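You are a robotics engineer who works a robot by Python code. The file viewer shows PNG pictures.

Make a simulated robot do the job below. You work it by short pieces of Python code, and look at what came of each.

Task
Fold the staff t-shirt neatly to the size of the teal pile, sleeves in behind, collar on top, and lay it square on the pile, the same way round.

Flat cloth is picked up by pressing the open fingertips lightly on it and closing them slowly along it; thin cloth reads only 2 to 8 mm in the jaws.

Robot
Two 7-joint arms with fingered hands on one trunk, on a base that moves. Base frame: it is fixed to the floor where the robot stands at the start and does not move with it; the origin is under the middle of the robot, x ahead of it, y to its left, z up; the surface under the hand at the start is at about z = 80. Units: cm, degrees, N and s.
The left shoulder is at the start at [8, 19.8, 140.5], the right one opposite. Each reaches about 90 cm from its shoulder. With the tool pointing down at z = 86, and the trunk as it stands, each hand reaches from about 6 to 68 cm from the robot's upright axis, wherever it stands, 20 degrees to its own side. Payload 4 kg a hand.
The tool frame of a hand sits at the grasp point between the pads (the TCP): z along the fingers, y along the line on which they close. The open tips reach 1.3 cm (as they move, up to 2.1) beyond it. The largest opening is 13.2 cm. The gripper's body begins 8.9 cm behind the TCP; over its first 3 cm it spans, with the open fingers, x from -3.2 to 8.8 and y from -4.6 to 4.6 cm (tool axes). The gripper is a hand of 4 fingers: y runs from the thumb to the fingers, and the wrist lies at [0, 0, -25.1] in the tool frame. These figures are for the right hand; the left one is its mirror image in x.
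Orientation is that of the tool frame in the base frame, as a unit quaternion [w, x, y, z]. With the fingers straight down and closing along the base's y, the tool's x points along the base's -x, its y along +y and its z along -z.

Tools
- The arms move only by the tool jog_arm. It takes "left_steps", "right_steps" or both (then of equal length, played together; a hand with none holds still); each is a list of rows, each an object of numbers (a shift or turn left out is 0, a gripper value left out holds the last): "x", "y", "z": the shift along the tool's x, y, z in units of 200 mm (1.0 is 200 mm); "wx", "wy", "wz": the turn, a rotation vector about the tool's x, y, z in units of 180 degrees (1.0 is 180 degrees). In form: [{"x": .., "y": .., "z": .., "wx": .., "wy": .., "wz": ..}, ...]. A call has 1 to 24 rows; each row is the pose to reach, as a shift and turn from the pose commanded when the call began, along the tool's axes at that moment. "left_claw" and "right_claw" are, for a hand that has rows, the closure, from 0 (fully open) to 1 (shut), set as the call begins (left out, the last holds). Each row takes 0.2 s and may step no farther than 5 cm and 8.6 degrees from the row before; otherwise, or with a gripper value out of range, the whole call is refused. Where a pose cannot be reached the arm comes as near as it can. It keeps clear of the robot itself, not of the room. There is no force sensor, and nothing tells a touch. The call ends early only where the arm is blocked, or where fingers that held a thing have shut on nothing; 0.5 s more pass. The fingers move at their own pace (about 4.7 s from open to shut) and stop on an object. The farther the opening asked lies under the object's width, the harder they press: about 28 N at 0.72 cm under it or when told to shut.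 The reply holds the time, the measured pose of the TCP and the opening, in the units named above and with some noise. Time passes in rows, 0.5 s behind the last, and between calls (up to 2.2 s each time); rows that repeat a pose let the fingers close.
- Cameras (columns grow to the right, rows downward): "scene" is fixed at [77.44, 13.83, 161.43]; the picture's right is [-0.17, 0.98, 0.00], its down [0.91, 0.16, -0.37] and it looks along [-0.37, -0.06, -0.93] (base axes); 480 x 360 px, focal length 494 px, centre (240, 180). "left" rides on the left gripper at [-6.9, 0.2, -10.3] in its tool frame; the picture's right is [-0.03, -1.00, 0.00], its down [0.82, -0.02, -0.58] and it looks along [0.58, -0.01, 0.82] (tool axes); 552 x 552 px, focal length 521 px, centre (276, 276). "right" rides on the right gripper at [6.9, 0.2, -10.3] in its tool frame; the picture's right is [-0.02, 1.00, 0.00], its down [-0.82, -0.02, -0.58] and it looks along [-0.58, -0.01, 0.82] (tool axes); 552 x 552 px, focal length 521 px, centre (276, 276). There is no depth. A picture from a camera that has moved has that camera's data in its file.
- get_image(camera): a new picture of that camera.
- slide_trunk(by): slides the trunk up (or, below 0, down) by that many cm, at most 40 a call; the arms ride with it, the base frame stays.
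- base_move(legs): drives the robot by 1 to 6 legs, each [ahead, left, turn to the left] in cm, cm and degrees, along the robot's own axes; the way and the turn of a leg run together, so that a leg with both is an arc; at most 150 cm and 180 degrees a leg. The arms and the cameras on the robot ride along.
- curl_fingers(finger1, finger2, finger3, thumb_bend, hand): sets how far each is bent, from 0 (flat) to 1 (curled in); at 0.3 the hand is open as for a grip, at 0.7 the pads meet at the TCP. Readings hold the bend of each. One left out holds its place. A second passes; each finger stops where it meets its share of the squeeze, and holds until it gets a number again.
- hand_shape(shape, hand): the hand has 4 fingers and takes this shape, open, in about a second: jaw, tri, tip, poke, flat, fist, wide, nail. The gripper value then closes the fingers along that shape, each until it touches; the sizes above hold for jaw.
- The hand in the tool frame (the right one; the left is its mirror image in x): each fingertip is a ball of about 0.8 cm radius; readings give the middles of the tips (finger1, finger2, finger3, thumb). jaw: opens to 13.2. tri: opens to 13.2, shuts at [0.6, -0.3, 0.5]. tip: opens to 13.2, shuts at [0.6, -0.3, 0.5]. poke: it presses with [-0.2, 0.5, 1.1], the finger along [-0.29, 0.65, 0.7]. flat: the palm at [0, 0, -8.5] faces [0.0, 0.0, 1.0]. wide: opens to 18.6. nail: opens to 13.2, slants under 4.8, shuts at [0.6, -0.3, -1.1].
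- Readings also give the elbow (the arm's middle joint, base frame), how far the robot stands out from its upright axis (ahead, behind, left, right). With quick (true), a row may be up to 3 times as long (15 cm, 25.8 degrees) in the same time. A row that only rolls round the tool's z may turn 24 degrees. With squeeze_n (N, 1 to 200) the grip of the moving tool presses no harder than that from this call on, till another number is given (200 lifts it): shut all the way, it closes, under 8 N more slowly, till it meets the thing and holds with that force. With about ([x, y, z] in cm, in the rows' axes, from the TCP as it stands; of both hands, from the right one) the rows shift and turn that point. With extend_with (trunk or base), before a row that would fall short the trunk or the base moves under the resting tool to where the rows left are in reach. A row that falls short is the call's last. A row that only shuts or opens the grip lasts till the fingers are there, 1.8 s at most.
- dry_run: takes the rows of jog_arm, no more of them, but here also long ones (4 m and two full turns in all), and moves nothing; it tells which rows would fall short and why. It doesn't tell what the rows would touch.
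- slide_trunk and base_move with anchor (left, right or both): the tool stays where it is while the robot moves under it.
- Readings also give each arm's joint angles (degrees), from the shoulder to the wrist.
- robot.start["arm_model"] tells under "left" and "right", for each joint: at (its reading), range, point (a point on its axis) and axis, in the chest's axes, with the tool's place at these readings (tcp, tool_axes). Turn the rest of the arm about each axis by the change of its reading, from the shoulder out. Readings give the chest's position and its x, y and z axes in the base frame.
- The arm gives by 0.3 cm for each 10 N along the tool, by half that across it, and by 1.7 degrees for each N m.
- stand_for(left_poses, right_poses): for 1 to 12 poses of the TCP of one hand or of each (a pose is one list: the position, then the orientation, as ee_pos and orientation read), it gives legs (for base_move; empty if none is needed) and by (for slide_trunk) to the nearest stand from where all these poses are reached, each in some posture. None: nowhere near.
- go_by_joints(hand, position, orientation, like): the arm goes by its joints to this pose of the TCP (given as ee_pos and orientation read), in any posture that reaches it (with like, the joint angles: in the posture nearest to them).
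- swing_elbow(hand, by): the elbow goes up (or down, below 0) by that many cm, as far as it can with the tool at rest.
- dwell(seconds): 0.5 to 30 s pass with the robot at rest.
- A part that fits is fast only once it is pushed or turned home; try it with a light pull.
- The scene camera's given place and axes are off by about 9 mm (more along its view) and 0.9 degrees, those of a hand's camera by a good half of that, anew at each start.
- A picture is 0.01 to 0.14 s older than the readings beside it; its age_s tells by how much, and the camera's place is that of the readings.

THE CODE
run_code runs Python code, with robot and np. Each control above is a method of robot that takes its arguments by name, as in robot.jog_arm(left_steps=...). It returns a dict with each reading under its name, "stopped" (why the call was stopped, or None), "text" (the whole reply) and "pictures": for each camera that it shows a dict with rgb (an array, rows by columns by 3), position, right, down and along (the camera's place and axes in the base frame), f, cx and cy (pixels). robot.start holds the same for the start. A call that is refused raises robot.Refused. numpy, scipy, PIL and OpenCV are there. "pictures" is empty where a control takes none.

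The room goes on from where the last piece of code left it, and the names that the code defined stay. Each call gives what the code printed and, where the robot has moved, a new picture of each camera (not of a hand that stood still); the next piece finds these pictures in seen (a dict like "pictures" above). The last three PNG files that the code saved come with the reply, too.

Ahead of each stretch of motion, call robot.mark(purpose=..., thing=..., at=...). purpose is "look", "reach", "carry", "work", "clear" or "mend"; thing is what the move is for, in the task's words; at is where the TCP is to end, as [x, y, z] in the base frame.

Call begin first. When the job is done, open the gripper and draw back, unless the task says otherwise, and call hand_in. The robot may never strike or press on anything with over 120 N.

Request:
begin()

```text
The code runs in /workdir/runs/start0.
clock: 0.0
left_ee_pos: [38.33, 25.26, 99.88]
left_orientation: [-0.001, 0.0, 1.0, -0.001]
left_gripper_width: 13.18
left_shape: jaw
left_bend: [0.3, 0.3, 0.3, 0.3]
left_fingertips: [[-1.75, 7.34, 0.47], [1.75, 7.4, 0.62], [1.77, -7.43, 0.5], [-1.83, -7.41, 0.52]]
left_joint angles: [10.3, -38.6, 71.4, 82.7, 113.8, 155.2, -166.5]
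left_elbow: [9.6, 20.0, 115.2]
right_ee_pos: [37.22, -11.33, 102.24]
right_orientation: [0.0, 0.001, 1.0, 0.0]
right_gripper_width: 13.18
right_shape: jaw
right_bend: [0.3, 0.3, 0.3, 0.3]
right_fingertips: [[1.76, 7.45, 0.48], [-1.81, 7.38, 0.46], [-1.8, -7.4, 0.54], [1.81, -7.38, 0.5]]
right_joint angles: [-16.1, -49.7, 89.4, 72.8, 120.2, 147.5, 46.4]
right_elbow: [8.7, -19.6, 119.0]
trunk travel left (down, up): [-81.5, 2.5]
robot x, y, heading: [-0.01, -0.49, -0.2]
stands out: [48.0, 28.0, 34.0, 30.0]
chest position: [0.14, 0.03, 140.5]
chest axes: [[1.0, 0.0, -0.001], [0.0, 1.0, -0.0002], [0.001, 0.0002, 1.0]]
at 0 s; pictures: scene, right, left
```

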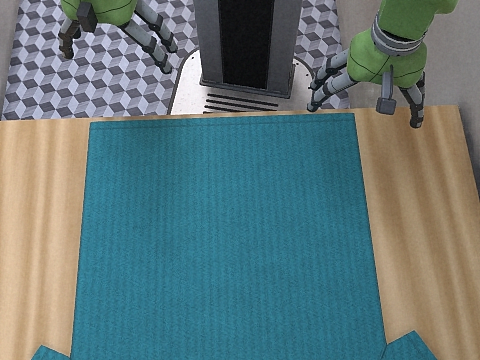

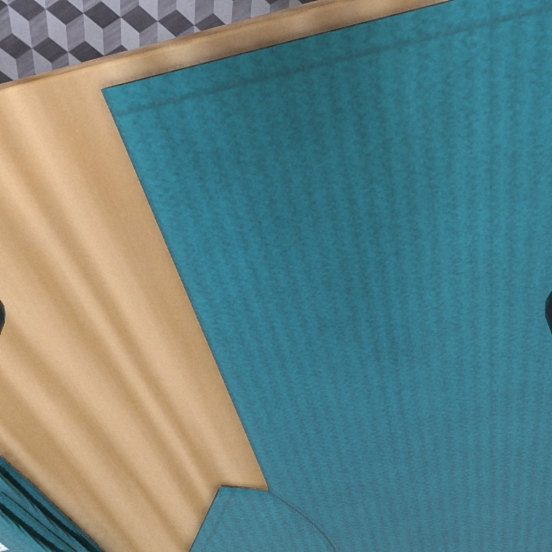

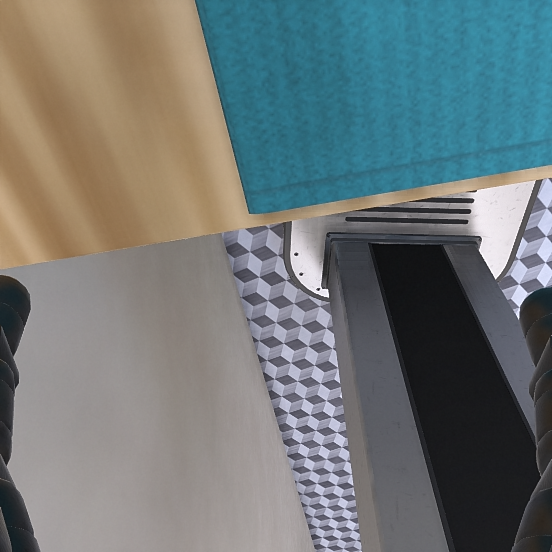

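```python
import numpy as np, cv2, json
from PIL import Image
st=robot.start
print(st.keys())
for k,v in st['pictures'].items():
    print(k,{a:(np.round(b,3).tolist() if not isinstance(b,str) else b) for a,b in v.items() if a!='rgb'})
print(json.dumps(st['arm_model'],default=lambda o:np.round(o,3).tolist()))
print([m for m in dir(robot) if not m.startswith('_')])
def px2w(p,u,v,z=80.0):
    d=np.array(p['along'])+np.array(p['right'])*(u-p['cx'])/p['f']+np.array(p['down'])*(v-p['cy'])/p['f']
    o=np.array(p['position']); t=(z-o[2])/d[2]
    return o+t*d
def w2px(p,P):
    d=np.array(P,float)-np.array(p['position'])
    zc=d@np.array(p['along'])
    return np.stack([p['cx']+p['f']*(d@np.array(p['right']))/zc,p['cy']+p['f']*(d@np.array(p['down']))/zc],-1)
P=st['pictures']
for n,pts in dict(scene=[(90,123),(354,113),(70,358),(385,345),(41,345),(414,331),(0,121),(458,105)],right=[(103,89),(268,490),(220,486),(0,457),(105,551)],left=[(249,213),(195,0),(0,268)]).items():
    for u,v in pts: print(n,(u,v),px2w(P[n],u,v).round(1))
```

```text
dict_keys(['stopped', 'text', 'clock', 'left_ee_pos', 'left_orientation', 'left_gripper_width', 'left_shape', 'left_bend', 'left_fingertips', 'left_joint angles', 'left_elbow', 'right_ee_pos', 'right_orientation', 'right_gripper_width', 'right_shape', 'right_bend', 'right_fingertips', 'right_joint angles', 'right_elbow', 'trunk travel left (down, up)', 'robot x, y, heading', 'stands out', 'chest position', 'chest axes', 'pictures', 'arm_model'])
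scene {'position': [77.44, 13.83, 161.43], 'right': [-0.172, 0.985, 0.0], 'down': [0.914, 0.16, -0.373], 'along': [-0.368, -0.064, -0.928], 'f': 494.5, 'cx': 240.0, 'cy': 180.0, 'age_s': 0.082}
right {'position': [30.22, -11.08, 112.62], 'right': [0.026, 1.0, 0.001], 'down': [0.815, -0.022, 0.579], 'along': [0.579, -0.014, -0.815], 'f': 520.6, 'cx': 276.0, 'cy': 276.0, 'age_s': 0.073}
left {'position': [45.27, 25.4, 110.22], 'right': [0.026, -1.0, 0.001], 'down': [-0.816, -0.021, 0.578], 'along': [-0.578, -0.016, -0.816], 'f': 520.6, 'cx': 276.0, 'cy': 276.0, 'age_s': 0.094}
{"left": {"at": [10.33, -38.62, 71.41, 82.65, 113.81, 155.19, -166.52], "range": [[-107.0, 107.0], [-66.0, 124.0], [-26.0, 95.0], [2.0, 147.0], [-164.0, 164.0], [-164.0, 164.0], [-172.0, 172.0]], "point": [[7.85, 19.72, 10.03], [7.86, 19.72, 0.03], [-2.44, 17.85, -13.11], [9.5, 20.02, -25.26], [19.7, 21.88, -24.31], [38.12, 25.24, -15.38], [38.12, 25.24, -22.38]], "axis": [[-0.001, -0.0002, 1.0], [0.1794, -0.9838, 0.0], [0.1794, -0.9838, 0.0], [0.1794, -0.9838, 0.0], [-0.8879, -0.1619, -0.4305], [-0.8424, 0.2017, 0.4997], [-0.0003, 0.001, 1.0]], "slides": [false, false, false, false, false, false, false], "tcp": [38.13, 25.22, -40.51], "tool_axes": [[-1.0, -0.0008, -0.0003], [-0.0008, 1.0, -0.001], [0.0003, -0.001, -1.0]]}, "right": {"at": [-16.08, -49.7, 89.44, 72.82, 120.25, 147.49, 46.39], "range": [[-107.0, 107.0], [-66.0, 124.0], [-26.0, 95.0], [2.0, 147.0], [-164.0, 164.0], [-164.0, 164.0], [-172.0, 172.0]], "point": [[7.85, -19.78, 10.02], [7.86, -19.78, 0.02], [-4.44, -23.33, -10.86], [8.55, -19.58, -21.45], [18.54, -16.7, -21.02], [36.95, -11.4, -13.04], [36.96, -11.39, -20.04]], "axis": [[0.001, 0.0002, -1.0], [0.277, -0.9609, 0.0001], [0.277, -0.9609, 0.0001], [0.277, -0.9609, 0.0001], [0.8869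, 0.2557, 0.3848], [0.5993, 0.6267, -0.498], [0.0027, 0.0008, -1.0]], "slides": [false, false, false, false, false, false, false], "tcp": [37.01, -11.38, -38.17], "tool_axes": [[-1.0, 0.0011, -0.0027], [0.0011, 1.0, 0.0008], [0.0027, 0.0008, -1.0]]}}
['Refused', 'start']
scene (90, 123) [ 38.7 -21.3  80. ]
scene (354, 113) [28.1 26.9 80. ]
scene (70, 358) [ 79.  -12.6  80. ]
scene (385, 345) [68.7 35.3 80. ]
scene (41, 345) [ 78.  -17.7  80. ]
scene (414, 331) [65.8 39.7 80. ]
scene (0, 121) [ 41.2 -37.9  80. ]
scene (458, 105) [23.  46.1 80. ]
right (103, 89) [ 39.1 -21.9  80. ]
right (268, 490) [ 81.8 -13.3  80. ]
right (220, 486) [ 80.9 -18.4  80. ]
right (0, 457) [ 75.2 -40.4  80. ]
right (105, 551) [ 94.3 -33.7  80. ]
left (249, 213) [28.9 26.7 80. ]
left (195, 0) [41.2 29.5 80. ]
left (0, 268) [24.1 44.2 80. ]
at 0 s; pictures: none, as the robot has not moved
```

```python
from scipy.spatial.transform import Rotation as Rot, Slerp
def q2R(q): return Rot.from_quat([q[1],q[2],q[3],q[0]])
def R2q(R):
    x,y,z,w=R.as_quat(); return [w,x,y,z]
DOWN=q2R([0,0,1,0])
def ori(yaw=0,tilt=0,tdir=0):
    # tool down, rolled by yaw about base z; then fingers leaned by tilt toward base direction tdir
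    R=Rot.from_euler('z',yaw,degrees=True)*DOWN
    ax=np.array([np.sin(np.radians(tdir)),-np.cos(np.radians(tdir)),0])
    return Rot.from_rotvec(ax*np.radians(tilt))*R
cmd={h:(np.array(st[h+'_ee_pos']),q2R(st[h+'_orientation'])) for h in ('left','right')}
last=st
def rows_for(h,poses):
    p0,R0=cmd[h]; out=[]
    for p,R in poses:
        d=R0.inv().apply(np.array(p,float)-p0)/20.0
        w=(R0.inv()*R).as_rotvec()/np.pi
        out.append(dict(x=float(d[0]),y=float(d[1]),z=float(d[2]),wx=float(w[0]),wy=float(w[1]),wz=float(w[2])))
    return out
print(ori(0,20,0).apply([0,0,1]))
for pose in [([40,-14,128],ori(0,0)),([40,-14,135],ori(0,5)),([45,-14,135],ori(0,5)),([45,-14,140],ori(0,5))]:
    r=robot.dry_run(right_steps=rows_for('right',[pose]))
    print(pose[0],r['text'])
def rectify(p,x0,x1,y0,y1,z=80.0,s=8):
    # top view: up = +x, left = +y
    xs=np.linspace(x1,x0,int((x1-x0)*s)); ys=np.linspace(y1,y0,int((y1-y0)*s))
    Y,X=np.meshgrid(ys,xs); W=np.stack([X,Y,np.full_like(X,z)],-1)
    uv=w2px(p,W).astype(np.float32)
    zc=(W-np.array(p['position']))@np.array(p['along']); uv[zc<=0]=-10
    return cv2.remap(np.ascontiguousarray(p['rgb']),uv[...,0]-0.5,uv[...,1]-0.5,cv2.INTER_CUBIC)
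Image.fromarray(P['scene']['rgb']).resize((1440,1080),Image.BICUBIC).save('scene_big.png')
Image.fromarray(P['right']['rgb']).resize((1104,1104),Image.BICUBIC).save('right_big.png')
```

```text
[ 0.34202014  0.         -0.93969262]
[40, -14, 128] right hand would fall short: row 1 (row 1: joint 3, 6 at its end (1 is at the shoulder); short by 21.7 cm and 0.0 degrees; no clear posture reaches the last pose from here; with extend_with the robot looks for a place from which the rows are in reach)
right fingertips at the last pose, as now bent (base frame): [[38.1, -6.6, 127.6], [41.7, -6.6, 127.6], [41.7, -21.4, 127.5], [38.1, -21.4, 127.5]]
[40, -14, 135] right hand would fall short: row 1 (row 1: joint 3, 6 at its end (1 is at the shoulder); short by 28.3 cm and 4.0 degrees; no clear posture reaches the last pose from here; with extend_with the robot looks for a place from which the rows are in reach)
right fingertips at the last pose, as now bent (base frame): [[38.1, -6.6, 134.4], [41.7, -6.6, 134.7], [41.7, -21.4, 134.7], [38.1, -21.4, 134.4]]
[45, -14, 135] right hand would fall short: row 1 (row 1: joint 3, 6 at its end (1 is at the shoulder); short by 28.9 cm and 5.0 degrees; no clear posture reaches the last pose from here; with extend_with the robot looks for a place from which the rows are in reach)
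right fingertips at the last pose, as now bent (base frame): [[43.1, -6.6, 134.4], [46.7, -6.6, 134.7], [46.7, -21.4, 134.7], [43.1, -21.4, 134.4]]
[45, -14, 140] right hand would fall short: row 1 (row 1: joint 3, 6 at its end (1 is at the shoulder); short by 33.8 cm and 4.0 degrees; no clear posture reaches the last pose from here; with extend_with the robot looks for a place from which the rows are in reach)
right fingertips at the last pose, as now bent (base frame): [[43.1, -6.6, 139.4], [46.7, -6.6, 139.7], [46.7, -21.4, 139.7], [43.1, -21.4, 139.4]]
at 0 s; pictures: scene, scene_big.png, right_big.png
```

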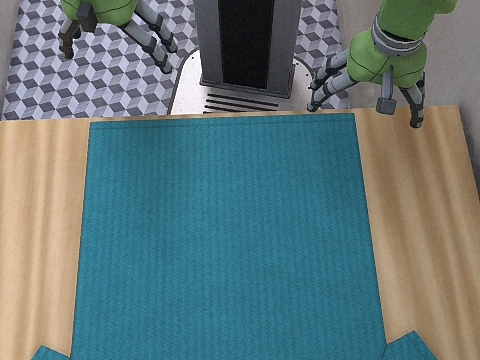

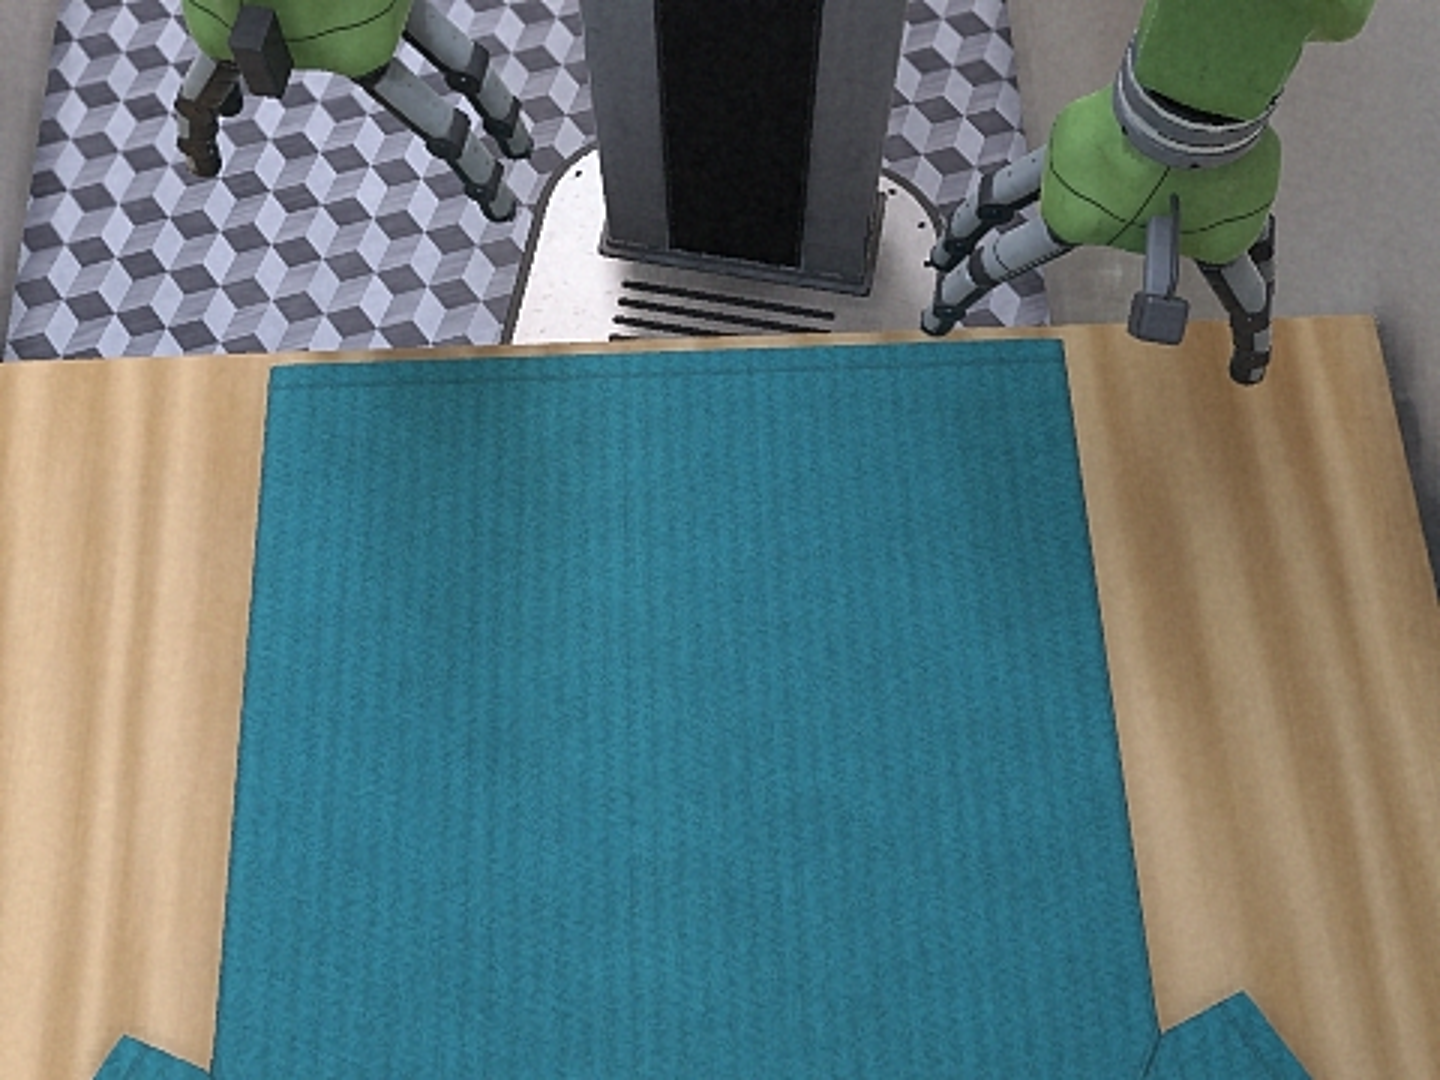

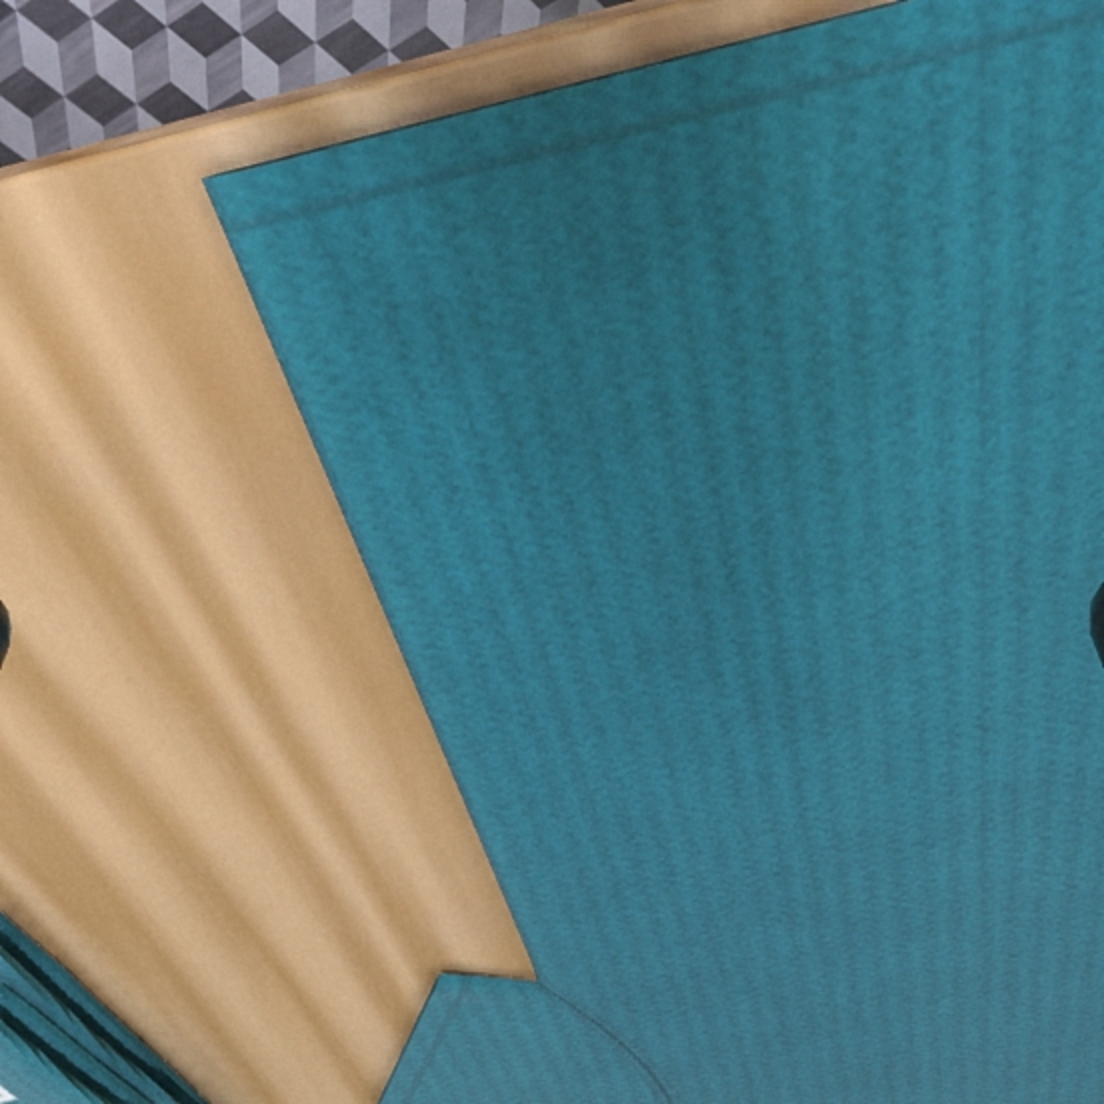

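```python
from scipy.optimize import least_squares
AM=st['arm_model']
def fk(h,q,full=False):
    m=AM[h]; R=np.eye(3); t=np.zeros(3); pts=[]
    for i in range(7):
        a=np.array(m['axis'][i]); a=a/np.linalg.norm(a); p=np.array(m['point'][i])
        pts.append(R@p+t)
        Ri=Rot.from_rotvec(a*np.radians(q[i]-m['at'][i])).as_matrix()
        t=t+R@(p-Ri@p); R=R@Ri
    pos=R@np.array(m['tcp'])+t; Rt=R@np.array(m['tool_axes']).T
    return (pos,Rt,np.array(pts)) if full else (pos,Rt)
def chest_of(r): return np.array(r['chest position']),np.array(r['chest axes']).T
def mkchest(x,y,hd,z=140.5): return np.array([x,y,z]),Rot.from_euler('z',hd,degrees=True).as_matrix()
def ik(h,p,R,ch,q0=None,margin=2):
    c,C=ch; pl=C.T@(np.array(p,float)-c); Rl=C.T@R.as_matrix()
    rg=np.array(AM[h]['range']); lo=rg[:,0]+margin; hi=rg[:,1]-margin
    q0=np.clip(np.array(AM[h]['at'] if q0 is None else q0,float),lo+1e-3,hi-1e-3)
    def f(q):
        pp,RR=fk(h,q)
        return np.concatenate([pp-pl,Rot.from_matrix(Rl.T@RR).as_rotvec()*30,(q-q0)*0.002])
    s=least_squares(f,q0,bounds=(lo,hi),max_nfev=60)
    e=f(s.x); return s.x,np.linalg.norm(e[:3]),np.degrees(np.linalg.norm(e[3:6])/30)
ch=chest_of(st)
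for tilt in (0,15,25,35):
  for x in (40,50,60):
    out=[]
    for z in (105,110,115,120,125,130):
        q,ep,er=ik('right',[x,-14,z],ori(0,tilt),ch); out.append(round(ep+er,1))
    print(tilt,x,out)
# what lies around on the floor (scene camera)
for uv in [(57/3,0),(5/3,355/3),(1000/3,0),(1052/3,325/3)]: print('floor',px2w(P['scene'],*uv,z=0).round(1))
for uv in [(222,235),(315,551)]: print('floorL',px2w(P['left'],*uv,z=0).round(1))
def tri(obs):
    A=np.zeros((3,3)); b=np.zeros(3); L=[]
    for p,(u,v) in obs:
        d=np.array(p['along'])+np.array(p['right'])*(u-p['cx'])/p['f']+np.array(p['down'])*(v-p['cy'])/p['f']; d/=np.linalg.norm(d)
        M=np.eye(3)-np.outer(d,d); A+=M; b+=M@np.array(p['position']); L.append((M,np.array(p['position'])))
    X=np.linalg.solve(A,b); return X,[round(float(np.linalg.norm(M@(X-o))),2) for M,o in L]
print(tri([(P['scene'],(90.5,122.5)),(P['right'],(102,89.5))]))
print(tri([(P['scene'],(354,113)),(P['left'],(249,213))]))
print(tri([(P['scene'],(71,357.5)),(P['right'],(268.5,490.5))]))
print(tri([(P['scene'],(41.8,345)),(P['right'],(220,485.5))]))
print('col base',tri([(P['scene'],(868/3,296/3)),(P['left'],(326,235))]),tri([(P['scene'],(600/3,255/3)),(P['left'],(481,237))]))
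```

```text
0 40 [np.float64(0.0), np.float64(6.0), np.float64(13.4), np.float64(20.8), np.float64(28.1), np.float64(35.2)]
0 50 [np.float64(0.0), np.float64(0.0), np.float64(4.3), np.float64(6.3), np.float64(8.9), np.float64(15.0)]
0 60 [np.float64(0.0), np.float64(0.0), np.float64(0.0), np.float64(0.0), np.float64(2.8), np.float64(8.2)]
15 40 [np.float64(0.0), np.float64(0.0), np.float64(2.2), np.float64(9.3), np.float64(16.4), np.float64(23.5)]
15 50 [np.float64(0.0), np.float64(0.0), np.float64(0.0), np.float64(4.3), np.float64(10.4), np.float64(15.6)]
15 60 [np.float64(0.0), np.float64(0.0), np.float64(0.0), np.float64(0.0), np.float64(0.0), np.float64(0.0)]
25 40 [np.float64(0.0), np.float64(0.0), np.float64(0.0), np.float64(1.5), np.float64(8.6), np.float64(15.7)]
25 50 [np.float64(0.0), np.float64(0.0), np.float64(0.0), np.float64(0.0), np.float64(4.0), np.float64(10.1)]
25 60 [np.float64(0.0), np.float64(0.0), np.float64(0.0), np.float64(0.0), np.float64(0.0), np.float64(0.0)]
35 40 [np.float64(0.0), np.float64(0.0), np.float64(0.0), np.float64(0.0), np.float64(0.8), np.float64(7.8)]
35 50 [np.float64(0.0), np.float64(0.0), np.float64(0.0), np.float64(0.0), np.float64(0.0), np.float64(2.9)]
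35 60 [np.float64(0.0), np.float64(0.0), np.float64(0.0), np.float64(0.0), np.float64(0.0), np.float64(0.0)]
floor [ -49.6 -100.9    0. ]
floor [  4.5 -88.6   0. ]
floor [-71.9  26.8   0. ]
floor [-22.1  38.4   0. ]
floorL [-20.8  36.8   0. ]
floorL [-172.2    3.4    0. ]
(array([ 38.86056505, -21.37680314,  80.54529504]), [0.36, 0.36])
(array([30.50614412, 26.45859796, 83.47139482]), [0.24, 0.24])
(array([ 78.98930415, -12.56770382,  81.62810387]), [0.55, 0.55])
(array([ 77.98479423, -17.4985315 ,  81.62563768]), [0.52, 0.52])
col base (array([-2.66796572, 15.07168237, 30.58811579]), [0.59, 0.59]) (array([ -2.61498623, -12.74176627,  30.48726346]), [0.75, 0.75])
at 0 s; pictures: none, as the robot has not moved
```

```python
log=[]
def sync(r,hands=('left','right')):
    for h in hands: cmd[h]=(np.array(r[h+'_ee_pos']),q2R(r[h+'_orientation']))
def brief(r):
    for k in ('stopped','clock','left_ee_pos','right_ee_pos','left_gripper_width','right_gripper_width','left_joint angles','right_joint angles','robot x, y, heading','chest position'):
        print(k,r.get(k))
def ease(n):
    s=np.arange(1,n+1)/n
    return 0.5*(s+(3*s**2-2*s**3))
def lin(a,b,n,e=True):
    # a,b: (x,y,z,yaw,tilt,tdir)
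    a=np.array(a,float); b=np.array(b,float)
    return [a+(b-a)*s for s in (ease(n) if e else np.arange(1,n+1)/n)]
def topose(v): return (np.array(v[:3],float),ori(v[3],v[4],v[5]))
def check(h,vs,ch,q0,verbose=True):
    q=np.array(q0,float); worst=0; pp=None; ms=ma=0
    for v in vs:
        p,R=topose(v); q,ep,er=ik(h,p,R,ch,q); worst=max(worst,ep+er)
        if pp is not None: ms=max(ms,np.linalg.norm(p-pp[0])); ma=max(ma,np.degrees((pp[1].inv()*R).magnitude()))
        pp=(p,R)
    if verbose: print(h,'worst',round(worst,2),'step',round(ms,2),round(ma,2),'q',q.round(0))
    return worst,q
def jog(L=None,Rr=None,dry=False,**kw):
    global last
    a={}
    if L is not None: a['left_steps']=rows_for('left',[topose(v) for v in L])
    if Rr is not None: a['right_steps']=rows_for('right',[topose(v) for v in Rr])
    if dry: 
        r=robot.dry_run(**a); print(r['text']); return r
    r=robot.jog_arm(**a,**kw); last=r; log.append(r)
    if L is not None: cmd['left']=topose(L[-1]); cur['left']=np.array(L[-1],float)
    if Rr is not None: cmd['right']=topose(Rr[-1]); cur['right']=np.array(Rr[-1],float)
    if r['stopped']: print('STOPPED',r['text'])
    return r
cur={'left':np.array([*st['left_ee_pos'],0,0,12.]),'right':np.array([*st['right_ee_pos'],0,0,-22.])}
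Lp=lin(cur['left'],[57,18,116,191,8,12],24,e=False)
Rp=lin(cur['right'],[57,-27,116,-22,8,-22],24)
check('left',Lp,ch,st['left_joint angles']); check('right',Rp,ch,st['right_joint angles'])
r=jog(Lp,Rp,dry=True)
```

```text
left worst 0.0 step 1.07 7.97 q [ -3.   6.  80.  39. 105. 162.  30.]
right worst 0.0 step 1.49 1.22 q [  7.   7.  82.  36. 110. 157.  35.]
left hand would fall short: row 23, 24 (row 23: joint 3, 7 at its end (1 is at the shoulder); short by 0.4 cm and 152.0 degrees; another posture of the arm reaches the last pose; with extend_with the robot looks for a place from which the rows are in reach)
left fingertips at the last pose, as now bent (base frame): [[56.6, 10.4, 115.3], [60.1, 11.1, 115.8], [57.3, 25.6, 115.9], [53.8, 24.9, 115.3]]
right fingertips at the last pose, as now bent (base frame): [[58.1, -19.5, 115.3], [61.4, -20.8, 115.8], [55.8, -34.6, 115.8], [52.5, -33.2, 115.3]]
at 0 s; pictures: scene
```

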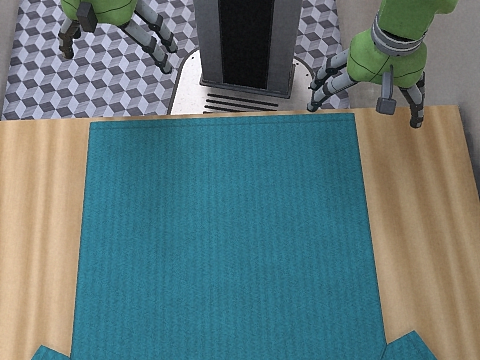

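```python
def rows_for(h,poses):
    p0,R0=cmd[h]; out=[]; wp=np.zeros(3)
    for p,R in poses:
        d=R0.inv().apply(np.array(p,float)-p0)/20.0
        w=(R0.inv()*R).as_rotvec()/np.pi; n=np.linalg.norm(w)
        if n>1e-6:
            w2=w*(n-2)/n
            if np.linalg.norm(w2-wp)<np.linalg.norm(w-wp): w=w2
        wp=w
        out.append(dict(x=float(d[0]),y=float(d[1]),z=float(d[2]),wx=float(w[0]),wy=float(w[1]),wz=float(w[2])))
    return out
r=jog(Lp,Rp,dry=True)
if 'short' not in r['text']:
    robot.mark(purpose='look',thing='collar of the staff t-shirt and the teal pile',at=[57,-27,116])
    r=jog(Lp,Rp); print(r['text'])
```

```text
every row is in reach
left fingertips at the last pose, as now bent (base frame): [[56.6, 10.4, 115.3], [60.1, 11.1, 115.8], [57.3, 25.6, 115.9], [53.8, 24.9, 115.3]]
right fingertips at the last pose, as now bent (base frame): [[58.1, -19.5, 115.3], [61.4, -20.8, 115.8], [55.8, -34.6, 115.8], [52.5, -33.2, 115.3]]
clock: 6.0
left_ee_pos: [56.9, 17.97, 116.08]
left_orientation: [-0.008, 0.993, 0.094, 0.069]
left_gripper_width: 13.18
left_shape: jaw
left_bend: [0.3, 0.3, 0.3, 0.3]
left_fingertips: [[-1.75, 7.34, 0.47], [1.75, 7.4, 0.62], [1.77, -7.43, 0.5], [-1.83, -7.41, 0.52]]
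left_joint angles: [-3.1, 4.6, 79.5, 42.3, 102.1, 165.3, 27.2]
left_elbow: [26.4, 18.7, 126.0]
right_ee_pos: [56.94, -27.02, 116.0]
right_orientation: [0.068, 0.19, 0.979, -0.014]
right_gripper_width: 13.18
right_shape: jaw
right_bend: [0.3, 0.3, 0.3, 0.3]
right_fingertips: [[1.76, 7.45, 0.48], [-1.81, 7.38, 0.46], [-1.8, -7.4, 0.54], [1.81, -7.38, 0.5]]
right_joint angles: [7.4, 5.6, 79.8, 39.8, 106.2, 160.9, 31.9]
right_elbow: [26.5, -22.2, 126.4]
left joints allow a turn about the tool's z of: [210.0, -140.0]
right joints allow a turn about the tool's z of: [140.0, -220.0]
trunk travel left (down, up): [-81.5, 2.5]
robot x, y, heading: [-0.01, -0.49, -0.2]
stands out: [63.0, 28.0, 28.0, 36.0]
chest position: [0.39, -0.04, 140.85]
chest axes: [[1.0, 0.0, -0.0028], [0.0, 1.0, 0.0003], [0.0028, -0.0003, 1.0]]
at 6 s; pictures: scene, right, left
```

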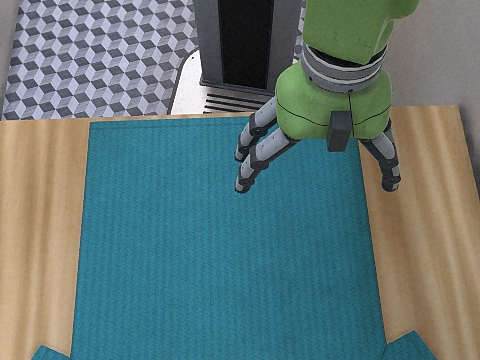

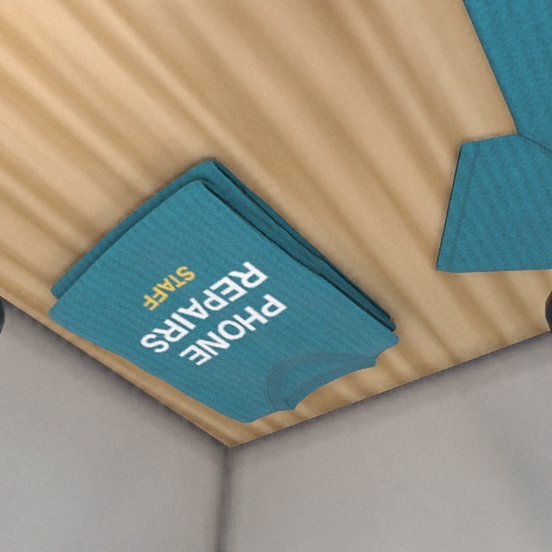

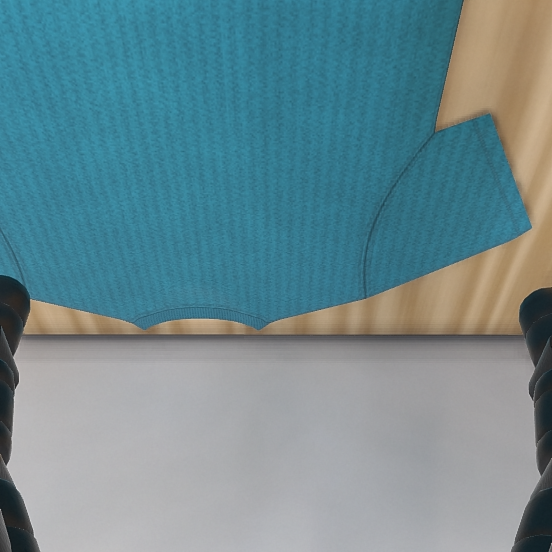

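```python
S1={k:v for k,v in seen.items()}
import pickle; pickle.dump((P,S1),open('pics01.pkl','wb'))
for k in ('left','right'):
    Image.fromarray(S1[k]['rgb']).rotate(180).resize((1380,1380),Image.BICUBIC).save(k+'_big.png')
a=rectify(S1['left'],20,125,-85,65,z=80.5,s=8); b=rectify(S1['right'],20,125,-85,65,z=80.5,s=8); c=rectify(S1['scene'],20,125,-85,65,z=80.5,s=8)
m=c.copy()
m[b.sum(-1)>0]=b[b.sum(-1)>0]; m[a.sum(-1)>0]=a[a.sum(-1)>0]
Image.fromarray(m).save('top.png')
```

```text
at 6 s; pictures: left_big.png, right_big.png, top.png
```

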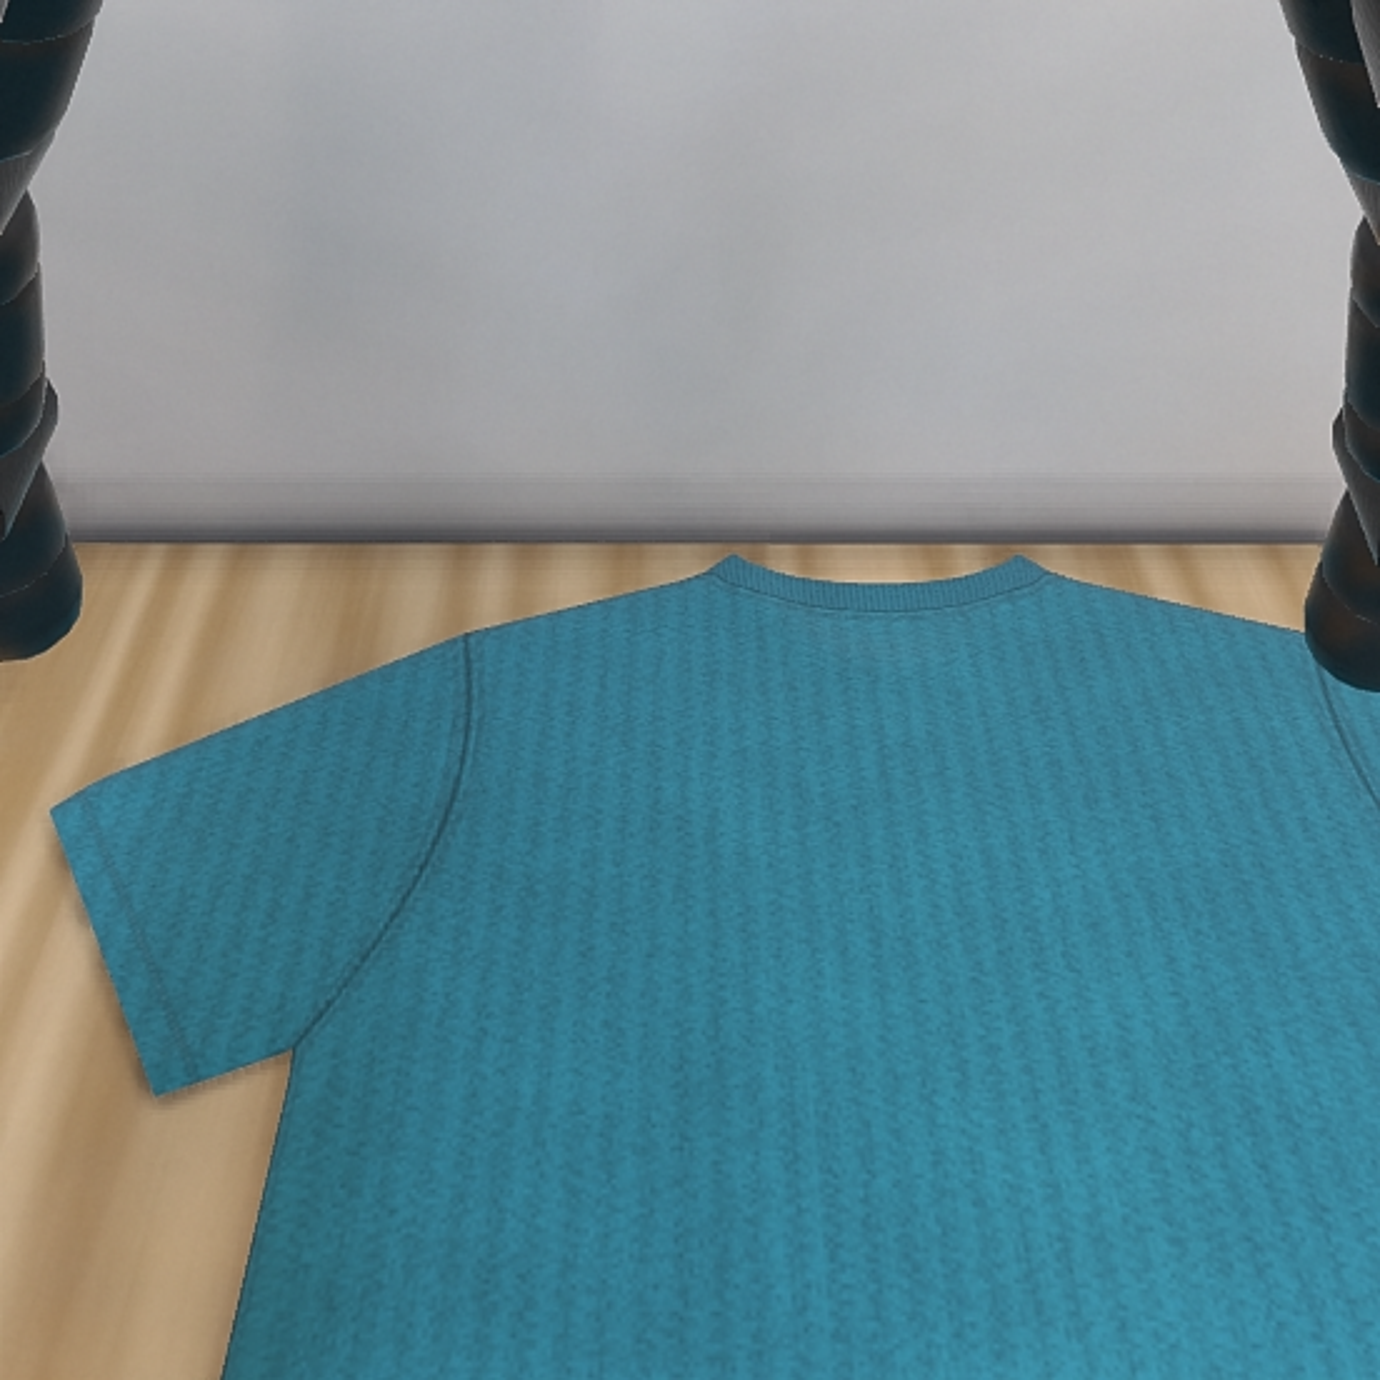

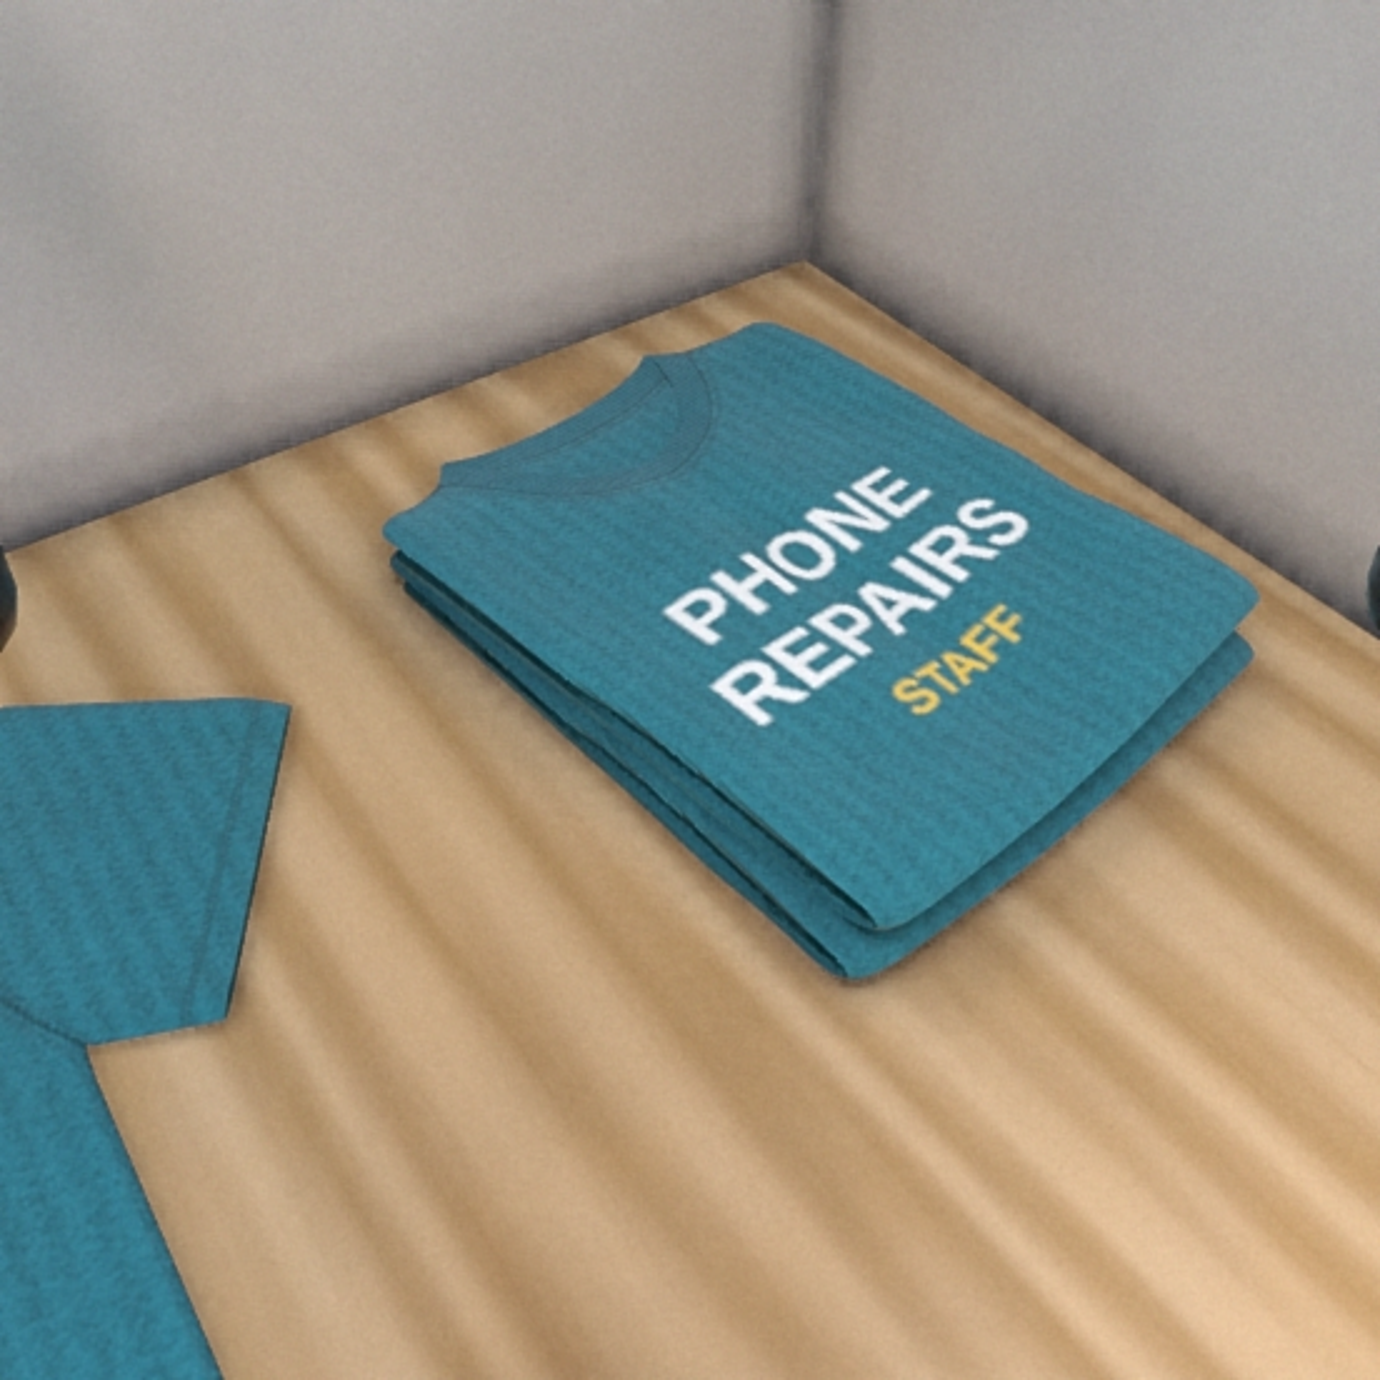

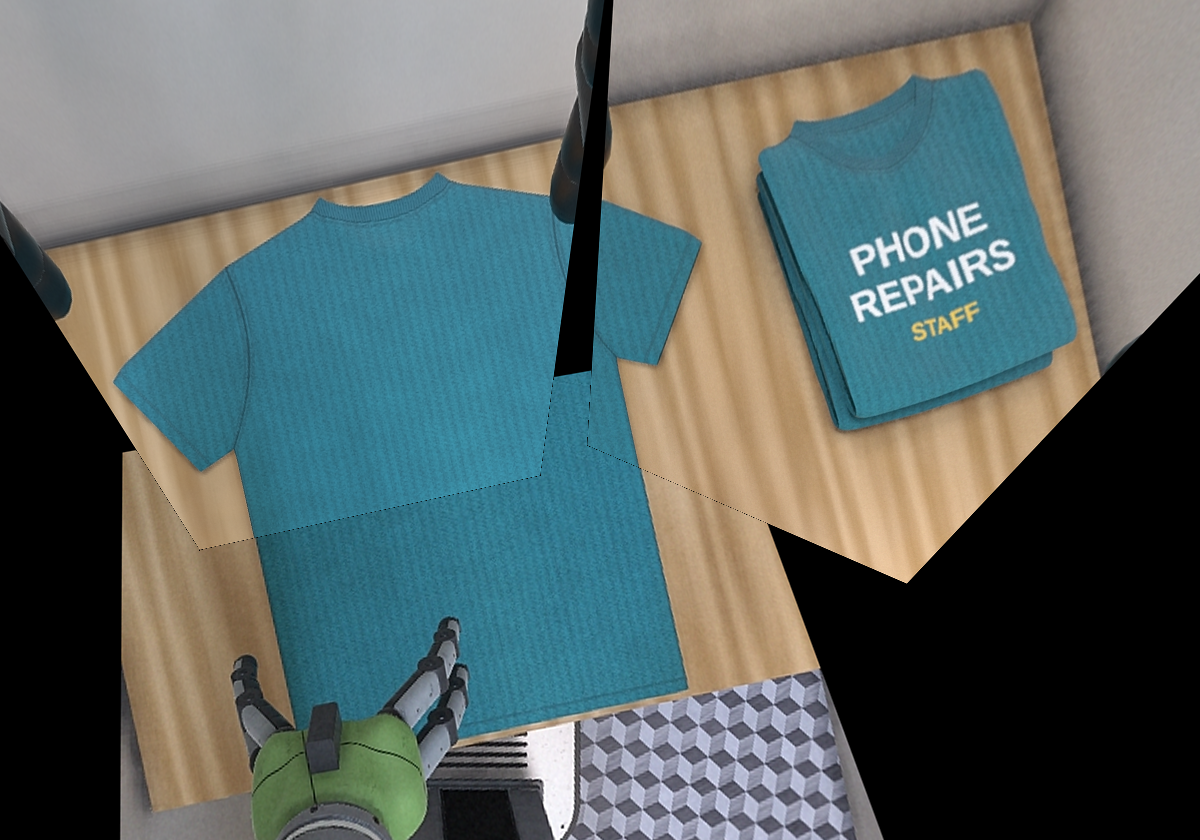

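```python
def crop(p,u,v,r=12,s=10):
    im=Image.fromarray(p['rgb']).crop((u-r,v-r,u+r,v+r)).resize((2*r*s,2*r*s),Image.BICUBIC); a=np.array(im)
    a[r*s,::6]=(255,0,0); a[::6,r*s]=(255,0,0); return a
def sheet(items,name,cols=6):
    ims=[crop(*it) for it in items]
    while len(ims)%cols: ims.append(np.zeros_like(ims[0]))
    Image.fromarray(np.vstack([np.hstack(ims[i:i+cols]) for i in range(0,len(ims),cols)])).save(name)
items=[(P['scene'],90,122),(P['right'],102,89),(P['scene'],354,113),(P['left'],249,213),(P['scene'],71,357),(P['right'],268,490),
(S1['right'],517,134),(P['scene'],42,345),(P['right'],220,485),(S1['right'],462,144),(P['scene'],386,344),(S1['left'],434,133),
(P['scene'],414,331),(S1['left'],490,113),(S1['left'],532,228),(S1['right'],436,270),(S1['left'],365,299),(S1['left'],258,330),
(S1['left'],145,330),(P['scene'],458,105),(S1['right'],230,448),(S1['right'],213,160),(S1['right'],198,180),(S1['right'],49,313)]
sheet(items,'sheet.png')
```

```text
at 6 s; pictures: sheet.png
```

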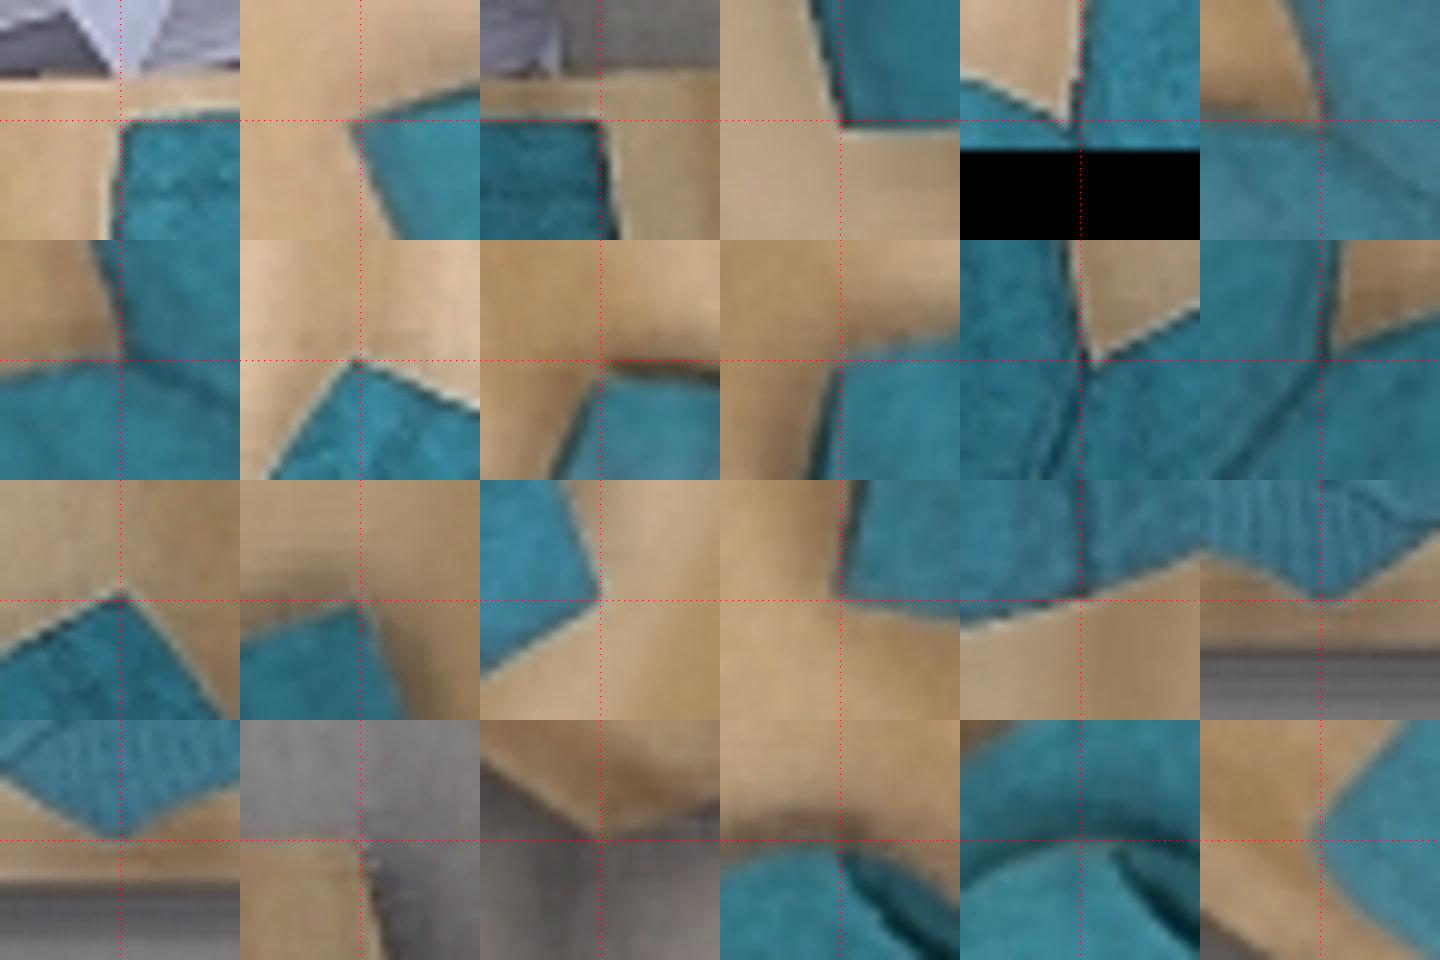

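```python
def corr(p,c):
    # c: 3 shifts (camera axes), 3 turns in degrees (camera axes)
    A=np.array([p['right'],p['down'],p['along']]).T
    A2=A@Rot.from_rotvec(np.radians(c[3:])).as_matrix()
    q=dict(p); q['position']=np.array(p['position'])+A@c[:3]; q['right'],q['down'],q['along']=A2.T; return q
names=['hem','pit','sl','su','sh','col']
obs=[('scene',P,'hem',-1,90.2,122.2),('right',P,'hem',-1,101.0,89.2),('scene',P,'hem',1,354.3,112.9),('left',P,'hem',1,249.0,213.8),
('scene',P,'pit',-1,70.3,358.2),('right',P,'pit',-1,268.4,490.8),('right',S1,'pit',-1,517.2,134.2),
('scene',P,'sl',-1,41.6,344.8),('right',P,'sl',-1,219.6,485.9),('right',S1,'sl',-1,461.5,144.0),
('scene',P,'pit',1,386.8,345),('left',S1,'pit',1,434.6,133.2),('scene',P,'sl',1,414.2,330.1),('left',S1,'sl',1,490.2,113.1),
('left',S1,'su',1,532.3,228.0),('right',S1,'su',-1,435.6,269.6),('left',S1,'sh',1,365.5,298.6),('left',S1,'col',1,258.2,330.4),('left',S1,'col',-1,144.6,330.2)]
def unpack(x): return dict(scene=x[0:6],right=x[6:12],left=x[12:18]),x[18],x[19:22],dict(zip(names,np.r_[0,x[22:33]].reshape(6,2)))
def res(x):
    C,z,(ox,oy,th),sh=unpack(x); c,s=np.cos(np.radians(th)),np.sin(np.radians(th)); r=[]
    for cam,S,n,sg,u,v in obs:
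        U,V=sh[n]; V=V*sg; W=[ox+c*U-s*V,oy+s*U+c*V,z]
        r+=list((w2px(corr(S[cam],C[cam]),W)-[u,v])/0.7)
    r+=list(C['scene']/[.45,.45,.8,.55,.55,.55])+list(C['right']/[.3,.3,.4,.32,.32,.32])+list(C['left']/[.3,.3,.4,.32,.32,.32])+[(z-80.4)/1.0]
    return np.array(r)
x0=np.r_[np.zeros(18),80.4,33.6,2.6,12.3,24.7,41,24.7,39.5,29.5,52.5,37.5,63.5,21,69,7.5]
s=least_squares(res,x0); CAL,zc,(ox,oy,th),shp=unpack(s.x)
cov=np.linalg.inv(s.jac.T@s.jac)
print(np.round(res(s.x),1)); print({k:v.round(2) for k,v in CAL.items()},'z',zc,np.sqrt(cov[18,18]),ox,oy,th); print({k:v.round(1) for k,v in shp.items()})
TH=th; O=np.array([ox,oy]); cT,sT=np.cos(np.radians(TH)),np.sin(np.radians(TH))
def T2W(U,V,z=0): return np.array([O[0]+cT*U-sT*V,O[1]+sT*U+cT*V,z+0*U])
def W2T(p): d=np.array(p[:2])-O; return np.array([cT*d[0]+sT*d[1],-sT*d[0]+cT*d[1],*p[2:3]])
def cal(S,k): return corr(S[k],CAL[k])
def px2T(p,u,v,z): return W2T(px2w(p,u,v,z)).round(1)
zt=zc-0.3
print('table near-left',px2T(cal(P,'scene'),458,105.3,zt),'near edge',px2T(cal(P,'scene'),0,121,zt),px2T(cal(P,'right'),0,88,zt),px2T(cal(P,'left'),0,268,zt))
print('far right corner',px2T(cal(S1,'right'),230,447.5,zt),'right edge',px2T(cal(S1,'right'),0,296,zt),'far edge',px2T(cal(S1,'left'),100,335,zt),px2T(cal(S1,'left'),500,335,zt))
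for z in (81,82,83,84,85,86):
    print(z,[px2T(cal(S1,'right'),u,v,z)[:2].tolist() for u,v in [(213,160),(50,291),(397,323),(198,180),(48,312),(399,341),(245,423),(375,367),(292,410)]])
print('robot',W2T([0,0,0]))
print('wall floor',px2T(cal(P,'scene'),57/3,0,0),px2T(cal(P,'scene'),5/3,355/3,0),px2T(cal(P,'scene'),1000/3,0,0),px2T(cal(P,'left'),222,235,0))
```

```text
[-0.1 -0.3 -0.   0.2 -0.3 -0.   0.   0.1 -0.3 -0.6  0.3  0.4  0.5  0.2
  0.2  0.7  0.5 -0.4 -0.8  0.1  0.4 -0.1  0.3 -0.1 -0.   0.4 -0.2 -0.4
 -0.2  0.7 -0.6 -0.7  0.  -0.   0.  -0.2  0.   0.2  0.   0.1 -1.7 -0.3
 -0.3 -0.3  0.3  0.5  2.5  0.3  0.  -2.3 -0.2  0.9  0.  -0.8 -0.4  0.2
  0.5]
{'scene': array([ 0.01,  0.05, -1.35, -0.19, -0.17, -0.17]), 'right': array([ 0.09,  0.16,  0.99,  0.11,  0.01, -0.75]), 'left': array([-0.06,  0.27,  0.  , -0.27, -0.14,  0.08])} z 80.94003084338932 0.3179609872169721 34.11418644950809 2.6317611095845193 12.335541887688802
{'hem': array([ 0. , 24.7]), 'pit': array([41.5, 24.8]), 'sl': array([39.5, 29.4]), 'su': array([52.9, 37.7]), 'sh': array([63.9, 20.9]), 'col': array([69.8,  7.5])}
table near-left [-1.  44.7 80.6] near edge [ -1.  -41.8  80.6] [ -1.4 -30.6  80.6] [-1.  42.7 80.6]
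far right corner [ 71.7 -82.6  80.6] right edge [ 27.2 -82.7  80.6] far edge [ 71.1 -13.7  80.6] [71.2 39.7 80.6]
81 [[27.5, -49.4], [30.0, -76.7], [58.7, -45.4], [28.4, -52.0], [32.2, -79.9], [62.0, -46.7], [66.5, -75.5], [65.2, -51.9], [67.6, -67.3]]
82 [[27.1, -48.9], [29.5, -75.6], [57.6, -45.0], [27.9, -51.5], [31.7, -78.7], [60.8, -46.3], [65.2, -74.4], [64.0, -51.4], [66.3, -66.4]]
83 [[26.7, -48.5], [29.1, -74.5], [56.5, -44.6], [27.5, -51.0], [31.2, -77.6], [59.6, -45.9], [63.9, -73.3], [62.7, -50.9], [65.0, -65.6]]
84 [[26.3, -48.0], [28.6, -73.4], [55.3, -44.3], [27.1, -50.5], [30.7, -76.4], [58.5, -45.5], [62.6, -72.3], [61.4, -50.4], [63.7, -64.7]]
85 [[25.9, -47.5], [28.2, -72.3], [54.2, -43.9], [26.7, -49.9], [30.2, -75.2], [57.3, -45.1], [61.3, -71.2], [60.2, -49.8], [62.3, -63.8]]
86 [[25.5, -47.1], [27.7, -71.2], [53.1, -43.5], [26.3, -49.4], [29.7, -74.1], [56.1, -44.7], [60.0, -70.2], [58.9, -49.3], [61.0, -63.0]]
robot [-33.88884042   4.7170307    0.        ]
wall floor [-103.3  -84.6    0. ] [-47.7 -84.    0. ] [-98.1  45.6   0. ] [-47.3  45.7   0. ]
at 6 s; pictures: none, as the robot has not moved
```

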